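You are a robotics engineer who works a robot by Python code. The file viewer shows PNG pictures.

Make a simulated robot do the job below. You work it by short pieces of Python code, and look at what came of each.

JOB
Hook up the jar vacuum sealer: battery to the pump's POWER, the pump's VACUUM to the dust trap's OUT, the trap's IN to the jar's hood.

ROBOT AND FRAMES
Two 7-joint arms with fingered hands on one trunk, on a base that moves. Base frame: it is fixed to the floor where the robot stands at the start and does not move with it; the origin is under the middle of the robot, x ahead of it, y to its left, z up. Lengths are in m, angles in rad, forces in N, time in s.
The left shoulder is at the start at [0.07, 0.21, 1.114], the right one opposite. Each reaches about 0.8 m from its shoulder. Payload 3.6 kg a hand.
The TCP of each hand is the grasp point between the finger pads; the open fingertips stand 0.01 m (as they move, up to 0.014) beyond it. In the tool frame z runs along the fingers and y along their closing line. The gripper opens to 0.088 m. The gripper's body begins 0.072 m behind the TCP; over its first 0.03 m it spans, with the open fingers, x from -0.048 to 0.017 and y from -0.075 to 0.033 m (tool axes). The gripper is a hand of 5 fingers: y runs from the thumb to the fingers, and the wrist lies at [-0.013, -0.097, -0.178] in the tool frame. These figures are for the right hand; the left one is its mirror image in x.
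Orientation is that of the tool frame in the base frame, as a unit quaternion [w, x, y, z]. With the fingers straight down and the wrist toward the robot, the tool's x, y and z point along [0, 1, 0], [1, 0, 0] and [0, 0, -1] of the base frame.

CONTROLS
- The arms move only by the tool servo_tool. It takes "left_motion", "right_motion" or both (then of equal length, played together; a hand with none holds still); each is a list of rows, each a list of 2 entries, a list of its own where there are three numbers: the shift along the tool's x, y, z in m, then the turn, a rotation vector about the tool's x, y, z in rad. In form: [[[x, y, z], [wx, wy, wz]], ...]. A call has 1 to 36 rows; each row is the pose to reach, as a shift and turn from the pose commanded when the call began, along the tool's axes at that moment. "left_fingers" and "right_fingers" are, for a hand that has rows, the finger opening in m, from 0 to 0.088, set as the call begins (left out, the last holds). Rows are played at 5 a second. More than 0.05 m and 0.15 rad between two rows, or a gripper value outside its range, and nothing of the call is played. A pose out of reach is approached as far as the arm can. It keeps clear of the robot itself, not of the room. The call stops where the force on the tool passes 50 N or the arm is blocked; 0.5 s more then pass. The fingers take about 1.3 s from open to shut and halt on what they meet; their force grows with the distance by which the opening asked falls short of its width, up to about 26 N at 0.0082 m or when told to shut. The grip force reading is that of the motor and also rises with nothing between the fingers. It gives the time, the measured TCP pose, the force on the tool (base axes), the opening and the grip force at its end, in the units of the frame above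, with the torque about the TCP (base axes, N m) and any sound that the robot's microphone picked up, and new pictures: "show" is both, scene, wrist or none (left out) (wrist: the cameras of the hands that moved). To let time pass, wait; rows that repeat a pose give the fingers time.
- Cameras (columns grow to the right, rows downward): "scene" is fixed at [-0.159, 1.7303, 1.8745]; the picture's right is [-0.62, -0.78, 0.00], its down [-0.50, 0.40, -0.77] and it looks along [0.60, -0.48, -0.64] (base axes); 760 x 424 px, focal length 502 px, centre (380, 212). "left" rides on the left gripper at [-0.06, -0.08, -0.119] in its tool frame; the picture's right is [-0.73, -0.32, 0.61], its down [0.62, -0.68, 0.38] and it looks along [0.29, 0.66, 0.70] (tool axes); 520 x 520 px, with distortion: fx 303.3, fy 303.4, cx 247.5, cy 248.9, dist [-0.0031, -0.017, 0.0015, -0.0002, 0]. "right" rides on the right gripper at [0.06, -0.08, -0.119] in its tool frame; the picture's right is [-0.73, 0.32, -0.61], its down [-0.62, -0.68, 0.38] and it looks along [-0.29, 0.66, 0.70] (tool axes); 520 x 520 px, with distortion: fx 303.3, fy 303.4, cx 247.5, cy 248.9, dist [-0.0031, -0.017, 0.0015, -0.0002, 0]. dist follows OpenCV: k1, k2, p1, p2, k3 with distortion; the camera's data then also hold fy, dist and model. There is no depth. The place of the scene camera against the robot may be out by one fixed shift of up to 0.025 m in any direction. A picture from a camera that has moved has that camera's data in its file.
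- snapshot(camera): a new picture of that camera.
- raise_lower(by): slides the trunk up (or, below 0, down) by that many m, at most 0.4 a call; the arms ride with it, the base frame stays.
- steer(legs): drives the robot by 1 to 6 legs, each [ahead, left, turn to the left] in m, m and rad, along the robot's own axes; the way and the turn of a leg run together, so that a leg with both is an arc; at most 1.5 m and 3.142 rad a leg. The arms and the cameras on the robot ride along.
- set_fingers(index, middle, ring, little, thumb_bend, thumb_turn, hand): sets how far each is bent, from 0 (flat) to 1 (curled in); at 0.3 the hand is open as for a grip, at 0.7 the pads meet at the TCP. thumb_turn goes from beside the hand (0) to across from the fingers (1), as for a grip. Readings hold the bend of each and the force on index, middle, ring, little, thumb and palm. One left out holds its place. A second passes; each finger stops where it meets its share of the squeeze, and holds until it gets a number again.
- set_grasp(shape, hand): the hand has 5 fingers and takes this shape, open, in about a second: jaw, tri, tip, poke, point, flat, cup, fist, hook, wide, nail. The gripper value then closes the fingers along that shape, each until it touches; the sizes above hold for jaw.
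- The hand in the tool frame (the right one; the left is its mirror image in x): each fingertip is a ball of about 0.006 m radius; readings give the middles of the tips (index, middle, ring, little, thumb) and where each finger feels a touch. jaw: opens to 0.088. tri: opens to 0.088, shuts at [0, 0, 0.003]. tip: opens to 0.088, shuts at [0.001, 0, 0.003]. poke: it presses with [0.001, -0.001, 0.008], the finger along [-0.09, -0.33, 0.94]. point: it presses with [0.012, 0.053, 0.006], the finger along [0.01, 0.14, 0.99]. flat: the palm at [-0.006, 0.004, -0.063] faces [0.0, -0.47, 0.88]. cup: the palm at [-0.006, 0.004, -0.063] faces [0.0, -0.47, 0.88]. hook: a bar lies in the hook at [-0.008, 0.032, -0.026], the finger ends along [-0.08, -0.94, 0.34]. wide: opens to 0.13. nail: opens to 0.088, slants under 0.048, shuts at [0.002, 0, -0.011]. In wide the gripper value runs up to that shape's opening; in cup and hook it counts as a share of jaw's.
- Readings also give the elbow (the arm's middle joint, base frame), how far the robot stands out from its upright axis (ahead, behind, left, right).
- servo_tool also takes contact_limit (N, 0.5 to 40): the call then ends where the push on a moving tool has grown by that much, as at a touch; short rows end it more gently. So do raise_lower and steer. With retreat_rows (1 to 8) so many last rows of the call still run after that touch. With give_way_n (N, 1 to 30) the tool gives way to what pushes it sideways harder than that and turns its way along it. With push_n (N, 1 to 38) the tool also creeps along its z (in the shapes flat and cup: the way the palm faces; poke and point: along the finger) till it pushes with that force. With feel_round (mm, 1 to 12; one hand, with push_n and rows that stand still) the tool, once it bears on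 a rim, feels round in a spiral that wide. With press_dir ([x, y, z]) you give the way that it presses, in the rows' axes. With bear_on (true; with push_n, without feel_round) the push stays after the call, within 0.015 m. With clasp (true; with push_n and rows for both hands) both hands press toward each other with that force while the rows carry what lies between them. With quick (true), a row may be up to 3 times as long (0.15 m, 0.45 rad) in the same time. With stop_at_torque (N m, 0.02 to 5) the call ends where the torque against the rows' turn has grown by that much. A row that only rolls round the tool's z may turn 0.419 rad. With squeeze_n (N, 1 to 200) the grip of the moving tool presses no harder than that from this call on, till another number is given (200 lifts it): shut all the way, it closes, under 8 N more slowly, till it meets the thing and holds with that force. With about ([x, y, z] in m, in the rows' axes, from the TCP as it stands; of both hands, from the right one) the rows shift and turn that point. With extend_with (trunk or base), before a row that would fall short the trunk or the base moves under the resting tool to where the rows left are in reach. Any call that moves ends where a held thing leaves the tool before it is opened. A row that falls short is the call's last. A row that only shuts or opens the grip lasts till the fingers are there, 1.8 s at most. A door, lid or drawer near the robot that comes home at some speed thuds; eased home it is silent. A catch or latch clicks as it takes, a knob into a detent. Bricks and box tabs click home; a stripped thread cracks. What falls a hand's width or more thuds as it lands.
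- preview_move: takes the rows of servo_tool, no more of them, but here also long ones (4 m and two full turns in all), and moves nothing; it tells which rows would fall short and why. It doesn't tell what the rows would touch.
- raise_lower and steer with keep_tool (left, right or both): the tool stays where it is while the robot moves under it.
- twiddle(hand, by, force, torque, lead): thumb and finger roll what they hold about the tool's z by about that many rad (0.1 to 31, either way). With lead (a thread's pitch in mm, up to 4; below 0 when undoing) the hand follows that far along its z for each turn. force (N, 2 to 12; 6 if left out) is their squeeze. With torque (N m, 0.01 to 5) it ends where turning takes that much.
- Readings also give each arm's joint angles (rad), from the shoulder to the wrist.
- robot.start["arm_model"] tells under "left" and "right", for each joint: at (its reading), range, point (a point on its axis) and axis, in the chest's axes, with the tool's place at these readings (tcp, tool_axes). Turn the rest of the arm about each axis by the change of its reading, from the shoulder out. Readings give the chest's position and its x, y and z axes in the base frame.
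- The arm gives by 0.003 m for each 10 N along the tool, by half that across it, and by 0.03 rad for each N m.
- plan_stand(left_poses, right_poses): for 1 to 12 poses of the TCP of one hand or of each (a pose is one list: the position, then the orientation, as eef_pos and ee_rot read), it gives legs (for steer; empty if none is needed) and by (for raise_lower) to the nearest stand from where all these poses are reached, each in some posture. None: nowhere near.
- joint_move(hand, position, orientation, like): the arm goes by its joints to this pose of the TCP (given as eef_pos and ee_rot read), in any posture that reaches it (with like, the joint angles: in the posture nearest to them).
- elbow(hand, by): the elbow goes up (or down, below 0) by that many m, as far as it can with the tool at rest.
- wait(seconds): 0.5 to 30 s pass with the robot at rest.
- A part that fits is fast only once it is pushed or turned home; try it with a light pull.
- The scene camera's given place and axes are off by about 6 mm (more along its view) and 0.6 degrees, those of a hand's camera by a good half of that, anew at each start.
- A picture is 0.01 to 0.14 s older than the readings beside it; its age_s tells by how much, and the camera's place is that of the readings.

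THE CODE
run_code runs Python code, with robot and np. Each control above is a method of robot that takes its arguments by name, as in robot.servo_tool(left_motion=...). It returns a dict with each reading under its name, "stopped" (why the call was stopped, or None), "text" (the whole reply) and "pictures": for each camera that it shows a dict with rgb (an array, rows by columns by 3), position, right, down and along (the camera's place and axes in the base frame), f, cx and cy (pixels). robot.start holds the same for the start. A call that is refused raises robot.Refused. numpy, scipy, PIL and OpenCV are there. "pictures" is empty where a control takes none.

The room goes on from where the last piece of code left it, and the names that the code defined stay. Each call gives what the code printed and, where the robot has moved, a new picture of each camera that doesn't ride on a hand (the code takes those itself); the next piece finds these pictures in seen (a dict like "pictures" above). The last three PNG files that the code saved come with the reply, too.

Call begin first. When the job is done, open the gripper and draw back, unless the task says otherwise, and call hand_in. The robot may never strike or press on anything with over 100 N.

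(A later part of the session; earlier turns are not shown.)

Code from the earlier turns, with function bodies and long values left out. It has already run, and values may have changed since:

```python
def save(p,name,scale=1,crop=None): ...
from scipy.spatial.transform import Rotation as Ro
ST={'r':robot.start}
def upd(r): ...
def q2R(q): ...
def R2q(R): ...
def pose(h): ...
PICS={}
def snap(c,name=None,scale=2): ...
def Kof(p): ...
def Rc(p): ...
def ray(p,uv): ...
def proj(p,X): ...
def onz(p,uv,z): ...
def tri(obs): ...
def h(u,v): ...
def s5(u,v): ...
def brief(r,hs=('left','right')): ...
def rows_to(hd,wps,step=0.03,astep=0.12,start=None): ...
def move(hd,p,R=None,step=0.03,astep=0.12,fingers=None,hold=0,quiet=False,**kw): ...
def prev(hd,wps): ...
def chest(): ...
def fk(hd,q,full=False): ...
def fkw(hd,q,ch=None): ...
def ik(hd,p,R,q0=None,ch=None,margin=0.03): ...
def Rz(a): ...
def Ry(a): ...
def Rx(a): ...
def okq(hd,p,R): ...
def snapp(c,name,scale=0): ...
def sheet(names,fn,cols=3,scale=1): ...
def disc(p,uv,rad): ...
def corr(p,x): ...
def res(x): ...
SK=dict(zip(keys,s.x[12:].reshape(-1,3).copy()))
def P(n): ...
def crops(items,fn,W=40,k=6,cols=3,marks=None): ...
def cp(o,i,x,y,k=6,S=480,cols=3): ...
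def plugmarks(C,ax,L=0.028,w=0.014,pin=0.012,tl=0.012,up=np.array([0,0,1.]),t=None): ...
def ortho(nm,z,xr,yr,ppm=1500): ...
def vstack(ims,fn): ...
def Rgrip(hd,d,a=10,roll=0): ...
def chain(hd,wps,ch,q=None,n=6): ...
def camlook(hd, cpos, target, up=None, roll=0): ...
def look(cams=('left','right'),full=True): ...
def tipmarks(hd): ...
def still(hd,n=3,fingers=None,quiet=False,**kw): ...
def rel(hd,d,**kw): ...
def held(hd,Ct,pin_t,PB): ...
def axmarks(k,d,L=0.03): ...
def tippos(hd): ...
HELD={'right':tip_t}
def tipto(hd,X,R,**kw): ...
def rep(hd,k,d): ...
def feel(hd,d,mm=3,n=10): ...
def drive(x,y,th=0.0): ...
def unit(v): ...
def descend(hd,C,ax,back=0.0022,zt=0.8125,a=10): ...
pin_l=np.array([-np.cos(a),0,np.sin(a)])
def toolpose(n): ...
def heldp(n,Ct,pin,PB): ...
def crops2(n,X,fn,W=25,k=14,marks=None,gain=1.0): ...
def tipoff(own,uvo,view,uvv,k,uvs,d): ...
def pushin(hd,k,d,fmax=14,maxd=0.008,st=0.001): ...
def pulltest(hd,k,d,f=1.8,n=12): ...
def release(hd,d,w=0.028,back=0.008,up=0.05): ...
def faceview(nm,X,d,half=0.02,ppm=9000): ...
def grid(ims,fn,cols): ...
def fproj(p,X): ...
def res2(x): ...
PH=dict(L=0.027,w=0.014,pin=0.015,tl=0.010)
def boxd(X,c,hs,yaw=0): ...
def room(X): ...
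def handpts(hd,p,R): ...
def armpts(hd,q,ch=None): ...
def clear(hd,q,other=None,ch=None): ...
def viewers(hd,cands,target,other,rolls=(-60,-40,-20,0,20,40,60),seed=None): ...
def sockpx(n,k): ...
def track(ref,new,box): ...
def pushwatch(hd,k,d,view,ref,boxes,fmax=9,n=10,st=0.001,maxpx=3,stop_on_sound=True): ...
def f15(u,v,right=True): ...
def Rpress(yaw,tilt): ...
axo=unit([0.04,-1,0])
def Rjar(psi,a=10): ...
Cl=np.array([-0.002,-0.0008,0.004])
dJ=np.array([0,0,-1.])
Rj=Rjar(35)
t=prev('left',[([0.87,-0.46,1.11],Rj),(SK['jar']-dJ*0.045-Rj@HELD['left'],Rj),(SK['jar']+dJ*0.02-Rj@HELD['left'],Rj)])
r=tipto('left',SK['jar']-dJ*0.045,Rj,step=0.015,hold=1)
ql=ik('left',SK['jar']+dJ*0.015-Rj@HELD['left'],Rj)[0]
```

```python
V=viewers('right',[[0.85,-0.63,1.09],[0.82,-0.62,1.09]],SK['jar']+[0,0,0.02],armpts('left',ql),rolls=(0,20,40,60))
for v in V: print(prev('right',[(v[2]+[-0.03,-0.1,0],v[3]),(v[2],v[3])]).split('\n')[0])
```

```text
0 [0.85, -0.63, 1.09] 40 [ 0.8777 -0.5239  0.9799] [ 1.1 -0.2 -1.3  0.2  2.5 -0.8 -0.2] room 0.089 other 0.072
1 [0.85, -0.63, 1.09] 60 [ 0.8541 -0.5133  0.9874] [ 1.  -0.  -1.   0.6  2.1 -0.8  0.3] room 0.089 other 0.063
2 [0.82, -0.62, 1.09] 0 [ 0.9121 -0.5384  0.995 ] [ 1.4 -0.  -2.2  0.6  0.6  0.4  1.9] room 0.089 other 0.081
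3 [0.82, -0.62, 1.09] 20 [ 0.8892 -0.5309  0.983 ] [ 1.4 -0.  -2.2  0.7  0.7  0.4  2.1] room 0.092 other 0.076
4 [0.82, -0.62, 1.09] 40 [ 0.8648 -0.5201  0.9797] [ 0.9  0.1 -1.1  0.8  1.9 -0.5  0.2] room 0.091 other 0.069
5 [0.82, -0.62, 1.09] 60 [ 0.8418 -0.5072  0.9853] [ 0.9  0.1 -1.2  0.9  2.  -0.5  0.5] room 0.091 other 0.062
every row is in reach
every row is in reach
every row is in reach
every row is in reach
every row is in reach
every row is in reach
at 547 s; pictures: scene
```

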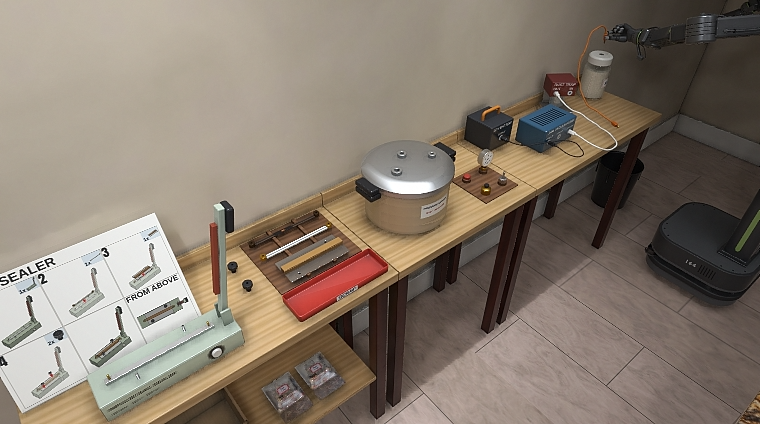

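```python
_,_,pr,Rr,_=V[3]
r=move('right',pr+[-0.04,-0.12,0],Rr)
r=move('right',pr,Rr,step=0.02,hold=1);print(r['right_joint angles'])
ns=look()
crops2(ns[1],SK['jar']-dJ*0.03,'c.png',W=50,k=7,marks=heldp(ns[0],Cl,pin_l,PH)+axmarks('jar',dJ,0.05),gain=1.2)
crops2(ns[0],SK['jar']-dJ*0.03,'c2.png',W=85,k=4,marks=heldp(ns[0],Cl,pin_l,PH)+axmarks('jar',dJ,0.05))
```

```text
t=549.5 stopped=None
 right pos [0.8486, -0.6541, 0.98] F [-0.1, -0.8, 0.0] M [-0.01, 0.0, 0.03] w 0.0286 g 0.1 ff [0.0, 0.0, 0.0, 0.0, 0.0, 0.0]
t=552.5 stopped=None
 right pos [0.8938, -0.5285, 0.9828] F [-0.4, 0.7, -0.3] M [0.01, 0.01, 0.01] w 0.0286 g 0.1 ff [0.0, 0.0, 0.0, 0.1, 0.0, 0.1]
[1.059, 0.056, -1.244, 0.709, 2.136, -0.499, -0.234]
['L_59', 'R_59']
at 553 s; pictures: scene, full.png, c.png, c2.png
```

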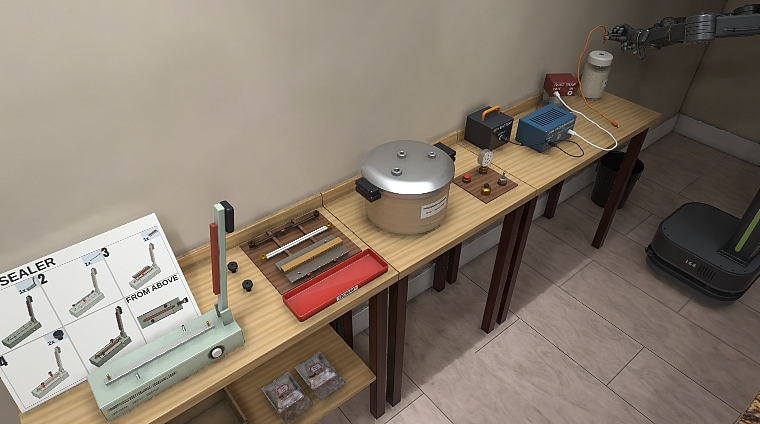

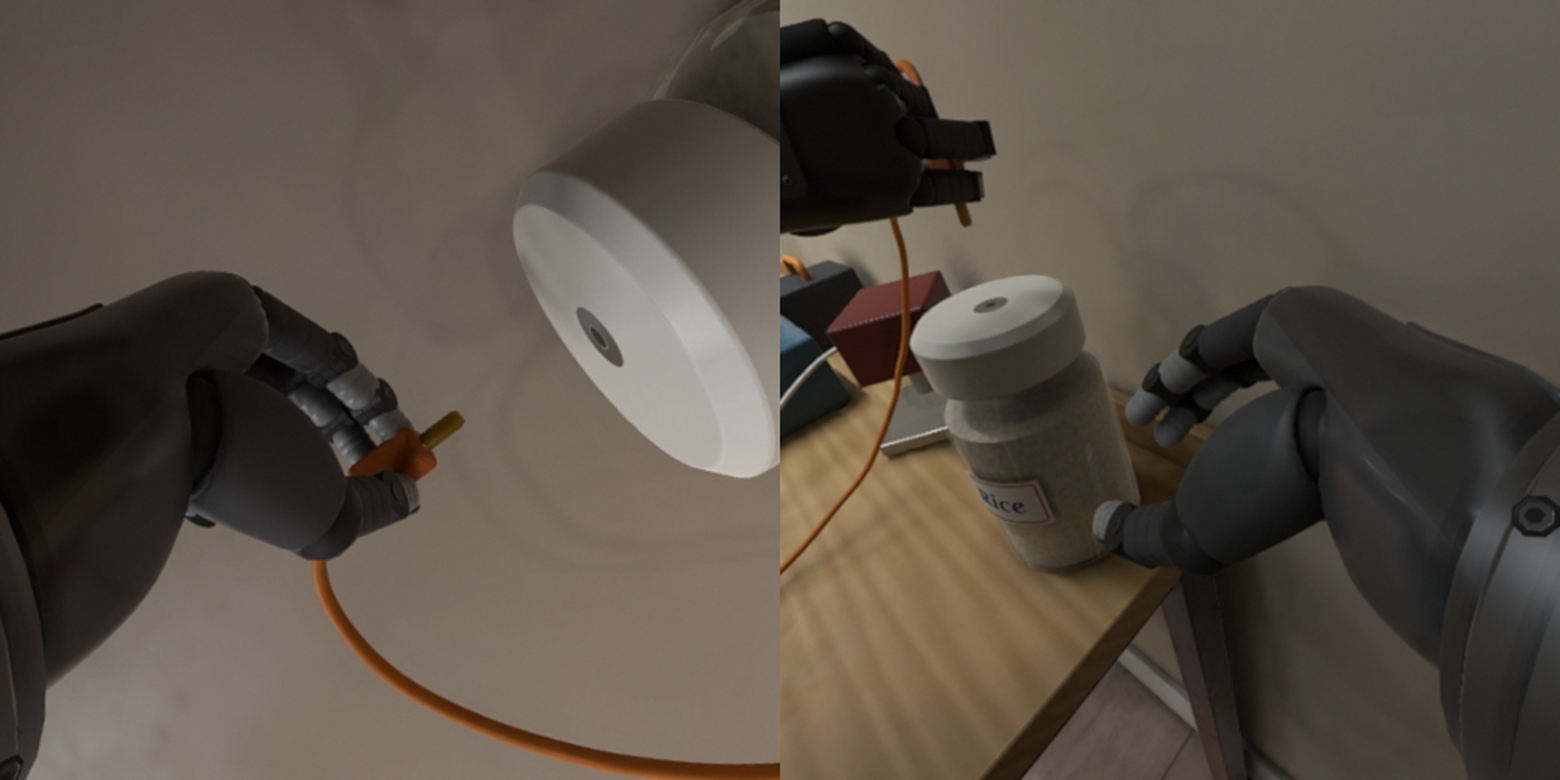

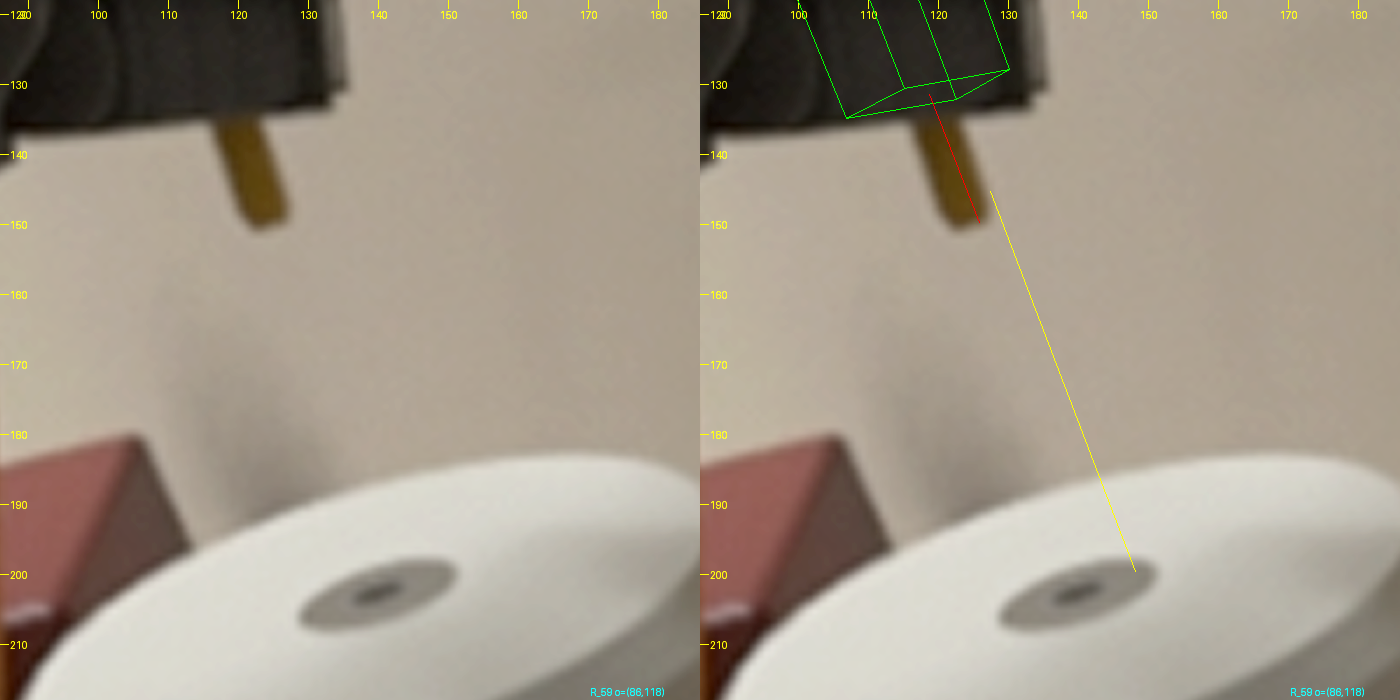

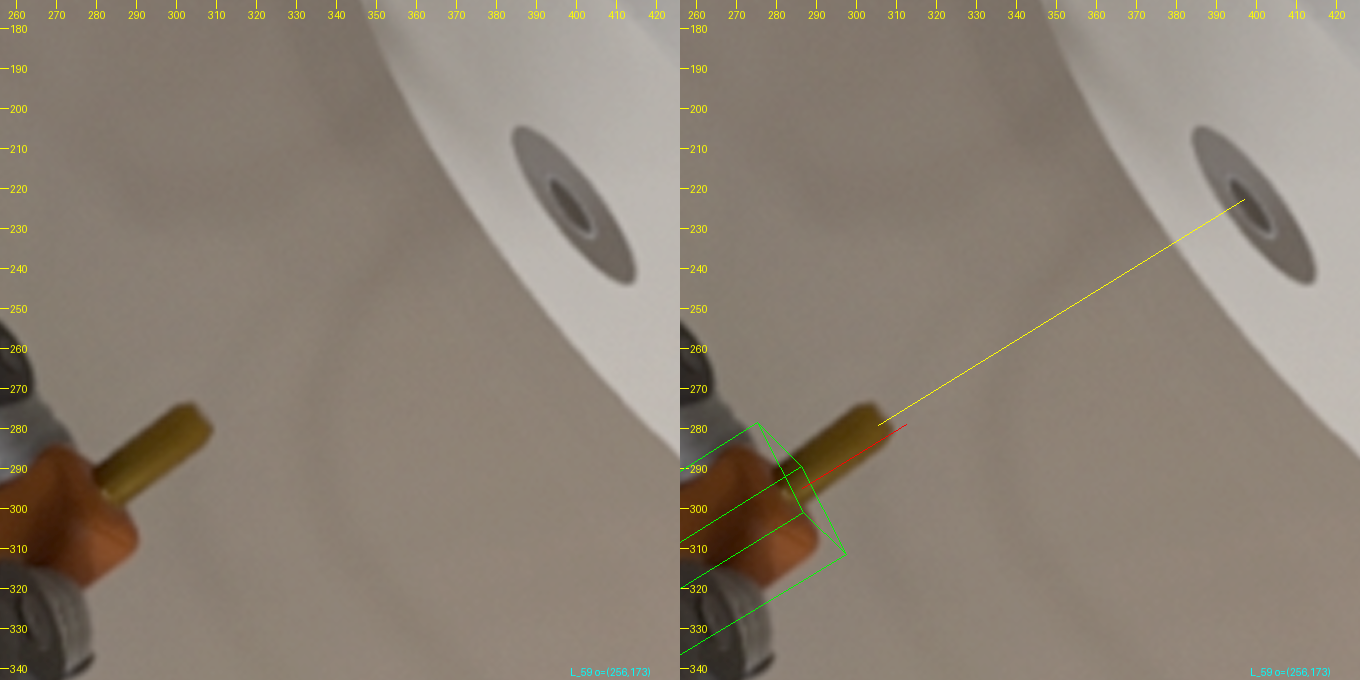

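```python
J,e=tri([(P(ns[0]),(399.2,224.3)),(P(ns[1]),(140,202.9))]);print(J,e);SK['jar']=J
dep,lat=tipoff(ns[0],(306.7,276.8),ns[1],(124.6,150.4),'jar',None,dJ)
def linedir(obs):
    N=[np.cross(ray(P(n),a_)[1],ray(P(n),b_)[1]) for n,a_,b_ in obs];return unit(np.cross(*N))
u=linedir([(ns[0],(282,295),(306.7,276.8)),(ns[1],(119.8,135.5),(124.6,150.4))]);u*=np.sign(u@dJ);print(u,np.degrees(np.arccos(u@dJ)))
p,R=pose('left');HELD['left']=R.T@(J+dep*dJ+lat-p);print(HELD['left'])
Rfix=Ro.from_rotvec(np.cross(u,dJ)*0.8).as_matrix()
Rj2=Rfix@R
X,r_=handpts('left',J+dJ*0.015-Rj2@HELD['left'],Rj2);print(np.round(X[:,2]-J[2],3))
tipto('left',J-dJ*0.02,Rj2,step=0.006,astep=0.03,hold=2);rep('left','jar',dJ)
tipto('left',J-dJ*0.008,Rj2,step=0.003,hold=3);rep('left','jar',dJ)
ns=look(full=False)
crops([(ns[0],J-dJ*0.008),(ns[1],J-dJ*0.008)],'c.png',W=30,k=11,cols=2,marks=axmarks('jar',dJ))
```

```text
[ 0.9343 -0.3675  0.9942] [array([ 1., -1.]), array([-0.2, -0.6])]
off 0 res [array([ 0.9, -0.9]), array([-0.4, -0.7])] depth -0.0468 lat [ 0.0037 -0.0015  0.    ] tip in tool [-0.0297 -0.0001  0.0051]
[-0.1074 -0.0867 -0.9904] 7.932002792461091
[-0.0287 -0.0008  0.005 ]
[ 0.007  0.022  0.014  0.011  0.051  0.017  0.031  0.034  0.037  0.04  -0.037]
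t=555.5 stopped=None
 left pos [0.9328, -0.3717, 1.0428] F [-0.2, -0.4, -0.8] M [-0.03, -0.01, -0.02] w 0.0087 g 18.7 ff [8.2, 8.1, 0.1, 0.1, 16.3, 0.0]
  depth -0.0196 lateral [ 0.0005 -0.0017  0.    ] axis [ 0.0849  0.067  -0.9941] meanF [-0.02, -0.06, -0.16]
t=557.1 stopped=None
 left pos [0.9327, -0.3709, 1.0299] F [0.0, -0.2, -1.0] M [-0.01, 0.02, 0.04] w 0.0087 g 19.1 ff [8.3, 8.2, 0.0, 0.1, 16.5, 0.0]
  depth -0.0067 lateral [ 0.0004 -0.0009  0.    ] axis [ 0.0849  0.067  -0.9941] meanF [0.36, -0.07, -0.29]
['L_60', 'R_60']
at 558 s; pictures: scene, c.png
```

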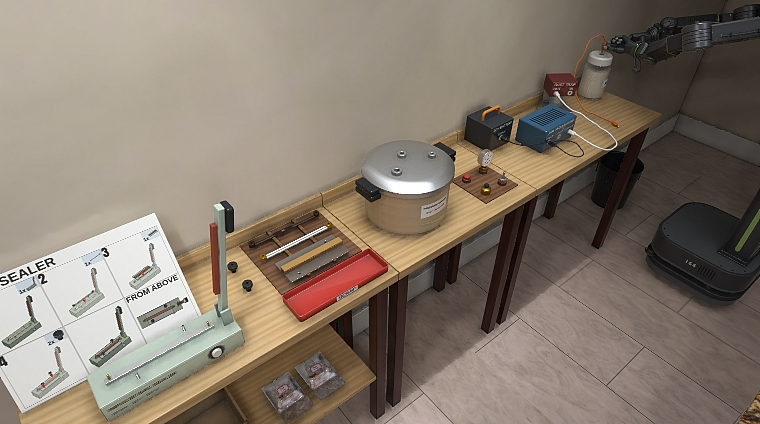

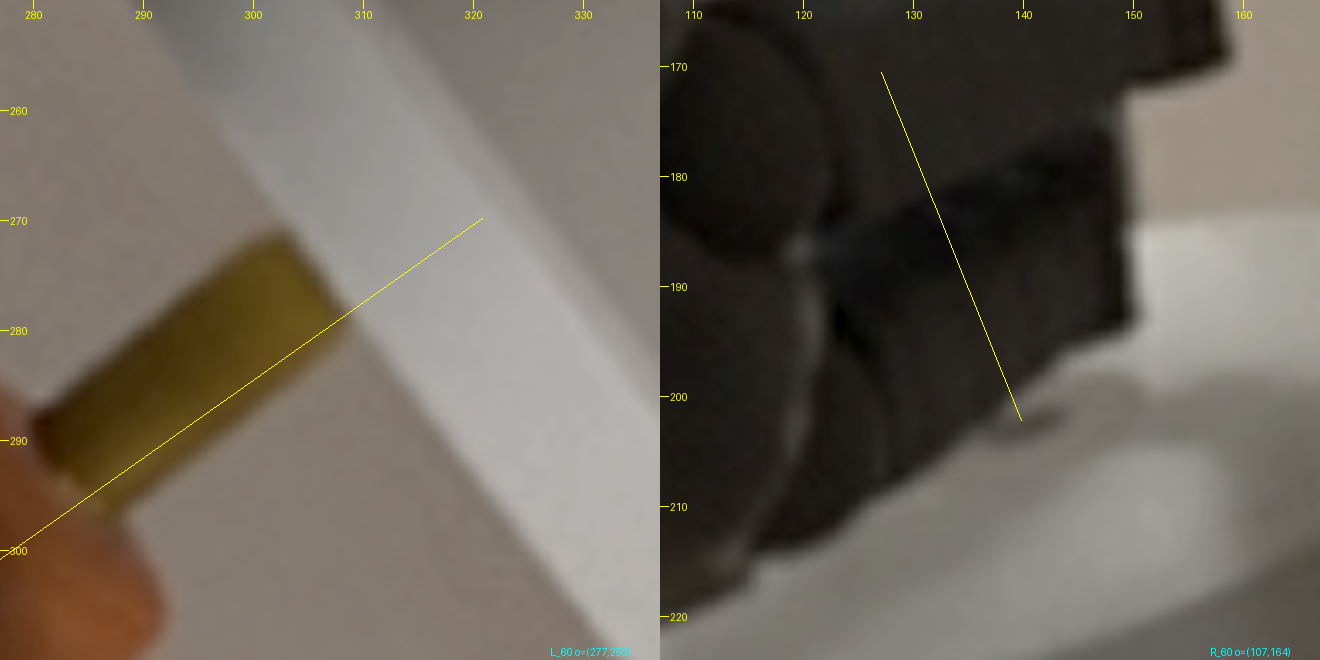

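```python
r=rel('left',[-0.0008,0.0012,0],step=0.001,hold=2);rep('left','jar',dJ)
r=rel('right',[0.012,0,-0.062],step=0.015,hold=1)
ns=look();rep('left','jar',dJ)
crops([(ns[0],J-dJ*0.008),(ns[1],J-dJ*0.008)],'c.png',W=30,k=11,cols=2,marks=axmarks('jar',dJ))
```

```text
t=558.5 stopped=None
 left pos [0.9314, -0.3684, 1.0284] F [-0.6, 0.1, -0.3] M [0.0, -0.01, -0.03] w 0.0087 g 19.2 ff [8.3, 8.1, 0.0, 0.0, 16.5, 0.0]
  depth -0.0052 lateral [-0.0009  0.0016  0.    ] axis [ 0.0849  0.067  -0.9941] meanF [0.26, 0.2, -0.43]
t=559.9 stopped=None
 right pos [0.8986, -0.5306, 0.9473] F [0.3, -0.2, 0.3] M [-0.04, -0.01, 0.01] w 0.0286 g 0.0 ff [0.0, 0.0, 0.0, 0.0, 0.1, 0.1]
['L_61', 'R_61']
  depth -0.0074 lateral [-0.001   0.0008  0.    ] axis [ 0.0853  0.0659 -0.9942] meanF [-0.45, -0.49, -0.21]
at 560 s; pictures: scene, full.png, c.png
```

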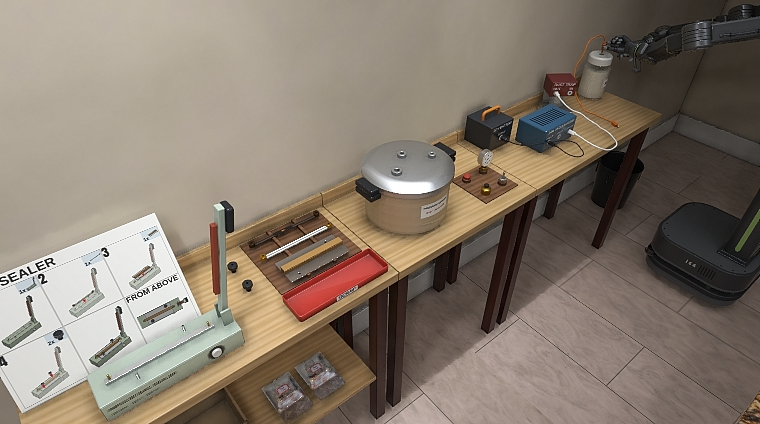

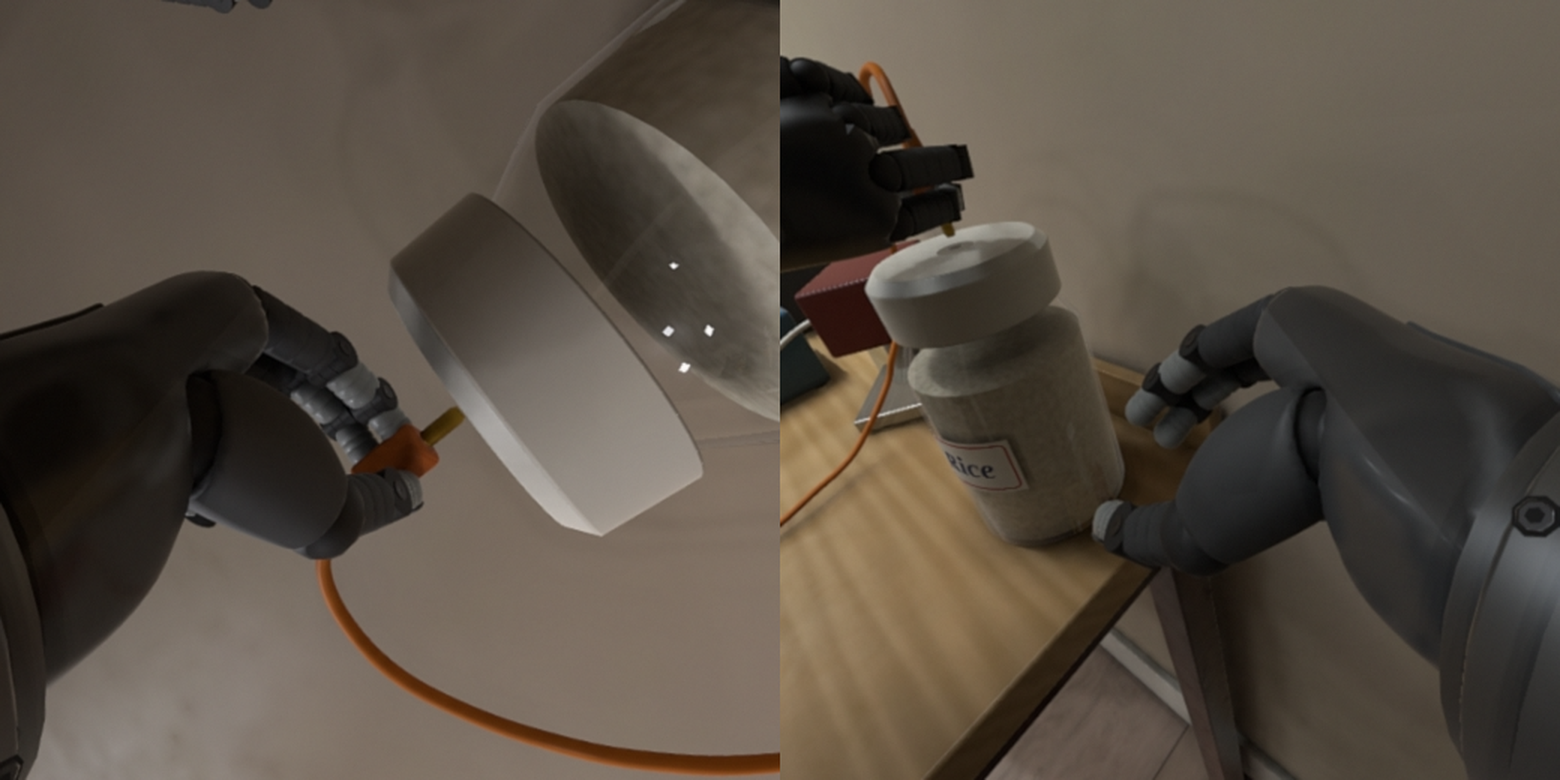

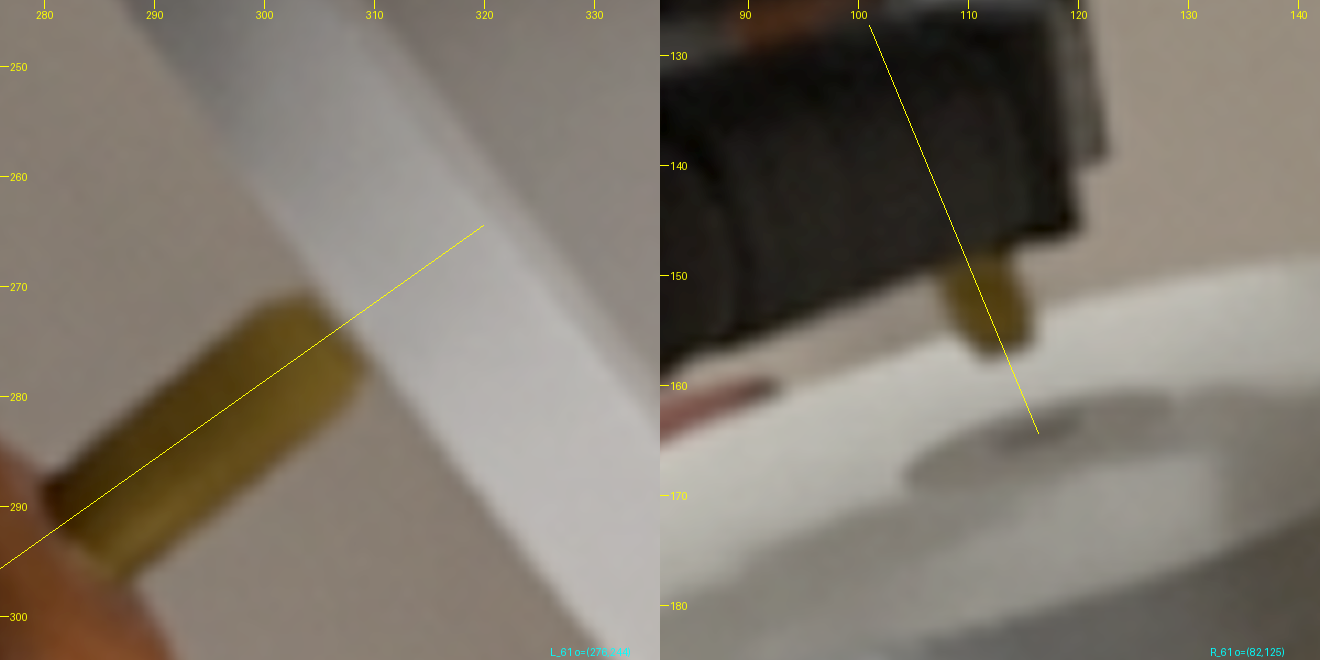

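```python
ref=PICS[ns[1]];BX4=[(100,270,200,340),(70,185,180,230)]
r=rel('left',dJ*0.004,step=0.002,hold=2);rep('left','jar',dJ)
r=pushwatch('left','jar',dJ,'right',ref,BX4,4.5,14,maxpx=5)
ns=look()
crops([(ns[0],J-dJ*0.008),(ns[1],J-dJ*0.008)],'c.png',W=40,k=8,cols=2,marks=axmarks('jar',dJ))
```

```text
t=561.5 stopped=None
 left pos [0.9312, -0.3699, 1.0256] F [-0.3, 1.3, -0.8] M [-0.04, 0.01, 0.0] w 0.0087 g 18.7 ff [8.3, 8.1, 0.0, 0.0, 16.4, 0.0]
  depth -0.0024 lateral [-0.0011  0.0001  0.    ] axis [ 0.0853  0.0659 -0.9942] meanF [-0.17, 0.26, -0.18]
depth -0.0023 ax 0.4 lat [ 0.2 -0.4  0. ] None None [-0.   0.1] [-0.1  0. ] [8.3, 8.1, 0.1, 0.0, 16.4, 0.1]
depth -0.0009 ax 0.5 lat [-0.1 -0.4  0. ] None None [-0.1  0.1] [-0.2 -0.1] [8.3, 8.3, 0.0, 0.0, 16.5, 0.0]
depth 0.0015 ax 0.9 lat [-0.2 -0.1  0. ] None None [-0.   0.1] [-0.2 -0. ] [8.3, 8.2, 0.0, 0.0, 16.6, 0.0]
depth 0.0018 ax 0.3 lat [-0.  -0.1  0. ] None None [-0.1  0.1] [-0.2 -0. ] [8.1, 8.3, 0.1, 0.1, 16.6, 0.1]
depth 0.0028 ax 0.0 lat [ 0.4 -0.1  0. ] None None [-0.   0.1] [-0.3 -0. ] [8.5, 8.3, 0.0, 0.0, 16.4, 0.0]
depth 0.0038 ax -1.0 lat [ 0.  -0.2  0. ] None None [0.1 0. ] [-0.1  0.1] [8.2, 8.4, 0.0, 0.1, 16.4, 0.0]
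depth 0.0038 ax -1.3 lat [0.1 0.  0. ] None None [ 0.3 -0.1] [0.2 0.3] [8.3, 8.5, 0.1, 0.0, 16.6, 0.0]
depth 0.0053 ax -3.1 lat [ 0.5 -1.   0. ] None None [ 0.3 -0.2] [0.6 0.8] [8.8, 8.5, 0.0, 0.0, 16.3, 0.1]
depth 0.0062 ax -3.8 lat [ 0.  -0.2  0. ] None None [ 0.9 -0. ] [1.2 0.9] [7.8, 9.0, 0.1, 0.0, 16.4, 0.0]
depth 0.0066 ax -3.4 lat [-0.9 -0.6  0. ] None None [0.9 0. ] [1.2 1. ] [7.9, 7.0, 0.1, 0.0, 15.5, 0.1]
depth 0.0082 ax -2.9 lat [-1.  -0.2  0. ] None None [ 0.4 -0.2] [0.7 1.4] [8.3, 7.0, 0.0, 0.0, 15.4, 0.1]
depth 0.0086 ax -3.0 lat [0.4 0.3 0. ] None None [0.6 0.1] [1.5 1.6] [7.9, 7.2, 0.1, 0.0, 15.5, 0.0]
depth 0.0085 ax -4.9 lat [-0.3 -0.3  0. ] None None [ 1.  -0.1] [1.9 2.1] [7.4, 7.6, 0.0, 0.0, 15.6, 0.0]
['L_62', 'R_62']
at 572 s; pictures: scene, full.png, c.png
```

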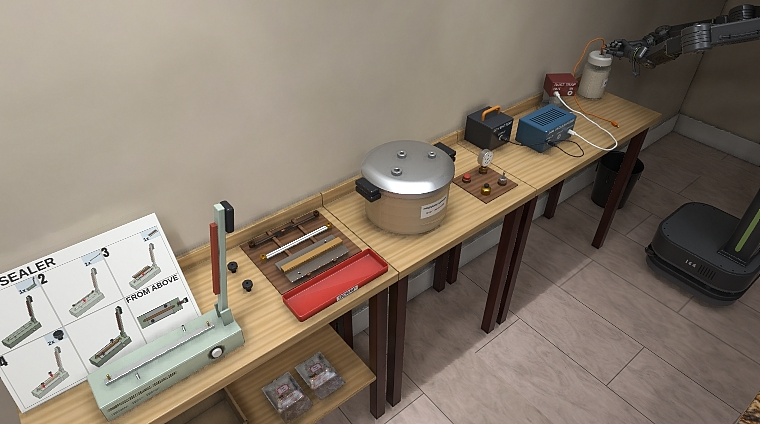

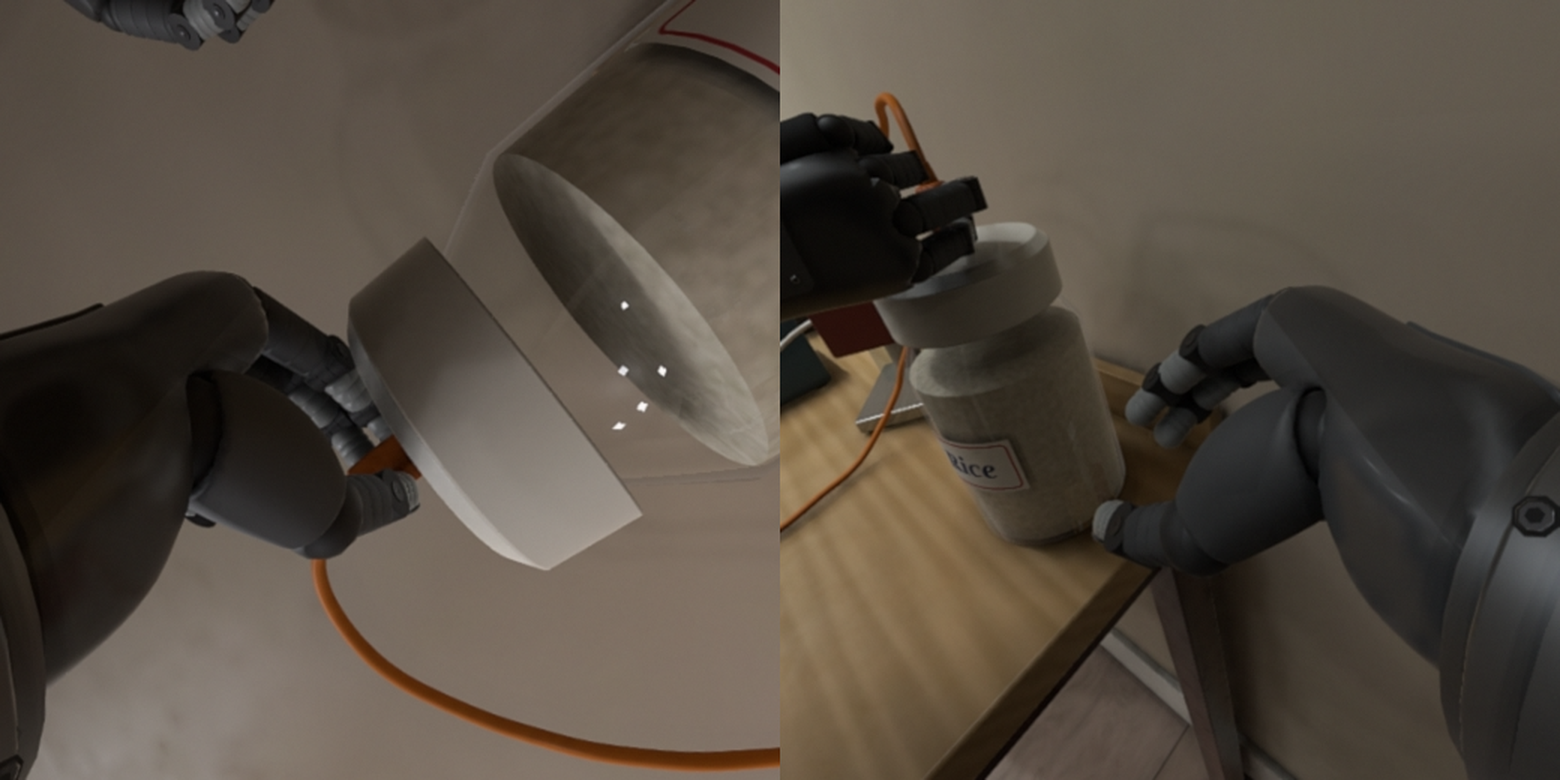

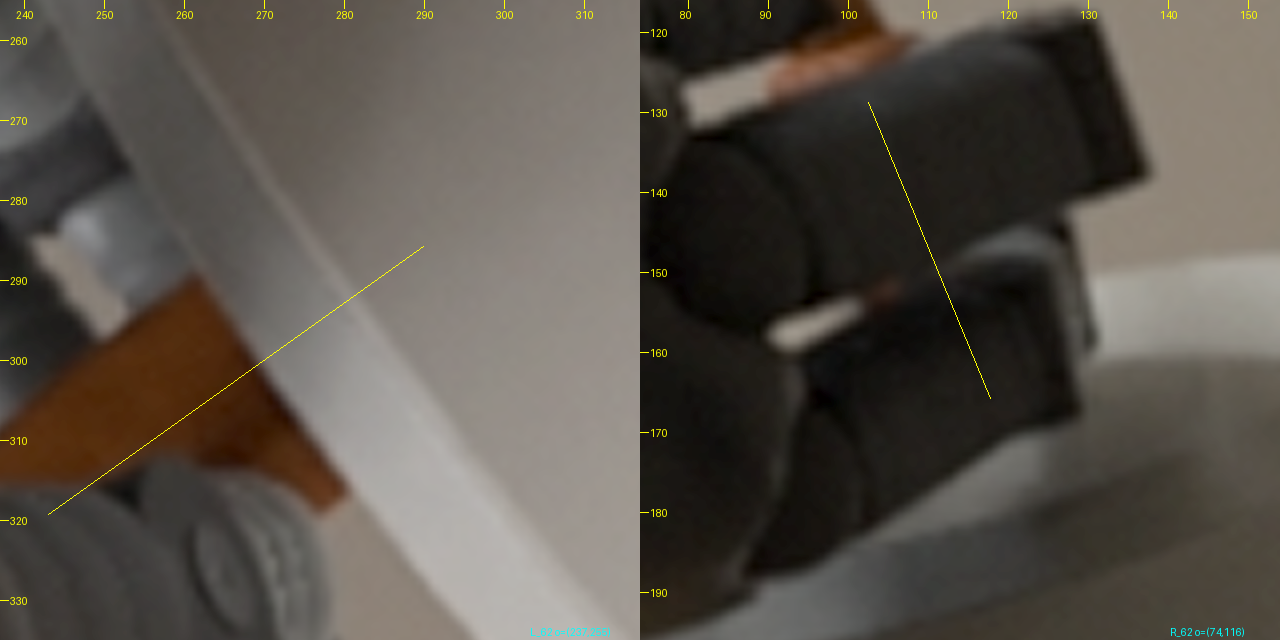

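```python
g_t=np.array([0,0,0.004])
p,R=pose('left');G=p+R@g_t
rv=Ro.from_matrix(Rj@R.T).as_rotvec();print(np.degrees(rv))
for i in range(3):
    p,R=pose('left');F=np.array(ST['r']['left_mean force']);G=p+R@g_t+np.clip(F*[1,1,0]*0.00015,-0.0005,0.0005)
    R2=Ro.from_rotvec(rv/3).as_matrix()@R
    r=move('left',G-R2@g_t,R2,astep=0.015,hold=2);print(r['left_mean force'],[track(ref,snap('right'),b) for b in BX4[:1]])
HELD['left']=Cl+pin_l*0.0275
r=pushwatch('left','jar',dJ,'right',ref,BX4[:1],18,22,maxpx=6);brief(r,('left',))
ns=look()
```

```text
[-3.8466  4.8773 -0.0449]
t=572.9 stopped=None
 left pos [0.9314, -0.3691, 1.0143] F [-1.2, -2.1, 4.6] M [0.01, -0.02, -0.03] w 0.0087 g 17.2 ff [7.8, 8.1, 0.1, 0.1, 14.9, 0.0]
[-0.84, -1.73, 4.79] [array([ 0.8, -0.1], dtype=float32)]
t=574.1 stopped=None
 left pos [0.932, -0.3696, 1.0145] F [0.0, -2.0, 3.6] M [-0.02, -0.05, -0.01] w 0.0083 g 16.9 ff [8.6, 7.5, 0.0, 0.0, 14.7, 0.0]
[-0.01, -1.83, 5.07] [array([0.8, 0. ], dtype=float32)]
t=575.4 stopped=None
 left pos [0.9319, -0.37, 1.0146] F [0.7, -0.5, 2.3] M [0.03, -0.06, 0.04] w 0.0083 g 16.9 ff [7.8, 7.5, 0.0, 0.1, 14.5, 0.0]
[1.03, 0.01, 3.68] [array([ 0.3, -0.1], dtype=float32)]
depth 0.0096 ax -6.7 lat [ 1.6 -0.4  0. ] None None [0.7 0. ] [7.9, 8.1, 0.0, 0.0, 14.2, 0.0]
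depth 0.0110 ax -7.9 lat [ 1.4 -0.4  0. ] None None [ 1.  -0.1] [7.4, 8.2, 0.0, 0.1, 14.4, 0.0]
depth 0.0132 ax -8.6 lat [ 0.8 -1.1  0. ] None None [ 1.1 -0.2] [7.5, 8.0, 0.1, 0.1, 14.3, 0.0]
depth 0.0137 ax -9.6 lat [ 0.6 -0.7  0. ] None None [ 1.7 -0.1] [8.9, 9.9, 0.0, 0.0, 18.2, 0.1]
depth 0.0130 ax -10.1 lat [-0.2 -0.8  0. ] None None [ 1.7 -0.1] [8.0, 9.1, 0.1, 0.0, 17.2, 0.0]
depth 0.0134 ax -10.5 lat [-1.  -0.2  0. ] None None [ 2.  -0.3] [8.6, 9.1, 0.0, 0.0, 18.3, 0.0]
depth 0.0144 ax -10.6 lat [-0.2  0.4  0. ] None None [ 1.8 -0.1] [8.6, 9.0, 0.0, 0.1, 18.4, 0.1]
depth 0.0170 ax -8.1 lat [-0.8  1.4  0. ] snap None [ 1.7 -0. ] [8.1, 8.8, 0.0, 0.0, 18.8, 0.1]
t=582.0 stopped=None
 left pos [0.9313, -0.3697, 1.0073] F [-1.2, 1.9, 8.6] M [0.04, 0.02, 0.01] w 0.0093 g 20.4 ff [8.1, 8.8, 0.0, 0.0, 18.8, 0.1]
 heard: snap
['L_63', 'R_63']
at 583 s; pictures: scene, full.png
```

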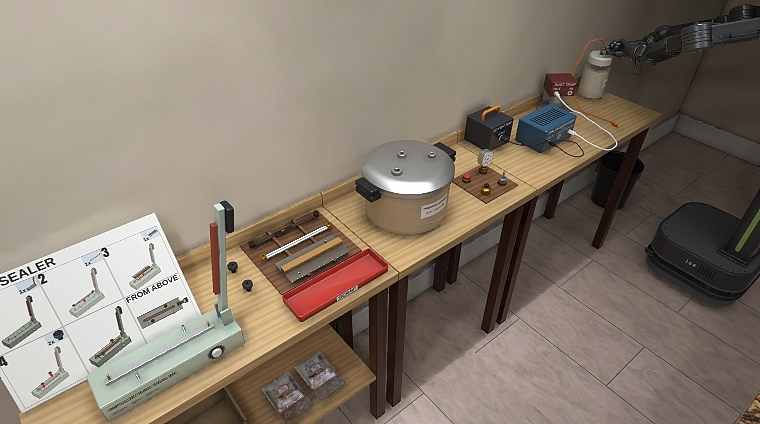

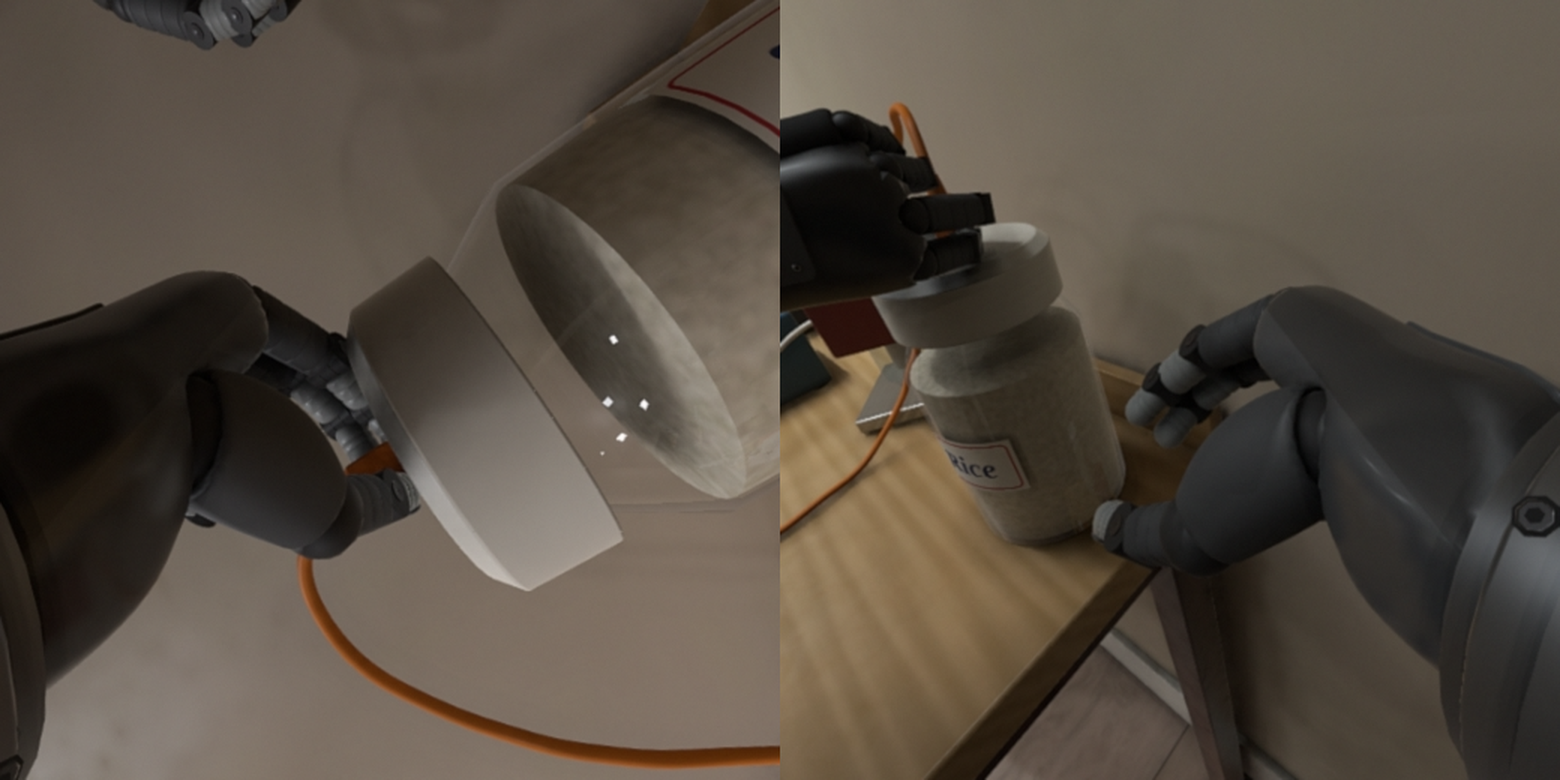

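```python
r=pushwatch('left','jar',dJ,'right',ref,BX4[:1],13,5,maxpx=6,stop_on_sound=False)
r=pulltest('left','jar',dJ,f=1.0,n=14)
r=still('left',5,fingers=0.032)
p,R=pose('left')
r=move('left',p-R[:,2]*0.06+[0,0,0.006],R,step=0.008,contact_limit=4)
ns=look()
crops([(ns[0],J-dJ*0.012),(ns[1],J-dJ*0.012)],'c.png',W=35,k=10,cols=2)
```

```text
depth 0.0171 ax -8.5 lat [-0.8  1.   0. ] None None [ 1.6 -0. ] [7.3, 8.4, 0.1, 0.0, 16.8, 0.0]
depth 0.0172 ax -9.8 lat [-0.7  0.2  0. ] None None [ 1.9 -0.2] [8.0, 8.2, 0.1, 0.0, 16.2, 0.0]
depth 0.0175 ax -12.1 lat [-0.5  0.4  0. ] None None [ 1.9 -0.5] [8.7, 8.6, 0.1, 0.0, 15.8, 0.0]
depth 0.0173 ax -14.1 lat [-0.5 -0.1  0. ] None None [ 2.  -0.7] [9.4, 8.5, 0.1, 0.0, 16.2, 0.1]
depth 0.0173 F [ 0.39 -0.41 13.53] None
depth 0.0170 F [-0.6  -0.07 11.84] None
depth 0.0161 F [-1.36  0.35  9.72] None
depth 0.0160 F [-0.14 -0.56  8.66] None
depth 0.0157 F [-0.22 -0.86  7.03] None
depth 0.0157 F [-0.73 -0.2   6.8 ] None
depth 0.0160 F [ 0.43 -1.46  5.15] None
depth 0.0159 F [ 0.67 -0.46  4.76] None
depth 0.0156 F [-0.01 -1.05  2.78] None
depth 0.0158 F [-0.08  0.51 -0.27] None
depth 0.0156 F [ 0.15  1.11 -1.65] None
t=598.5 stopped=None
 left pos [0.9315, -0.3719, 1.0096] F [0.3, 0.3, 0.5] M [-0.02, -0.03, 0.01] w 0.0319 g 0.0 ff [0.0, 0.1, 0.0, 0.0, 0.0, 0.0]
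t=601.5 stopped=None
 left pos [0.8828, -0.404, 1.0258] F [0.8, -0.3, 0.6] M [-0.01, -0.01, 0.01] w 0.0319 g 0.0 ff [0.0, 0.1, 0.0, 0.1, 0.1, 0.1]
['L_64', 'R_64']
at 602 s; pictures: scene, full.png, c.png
```

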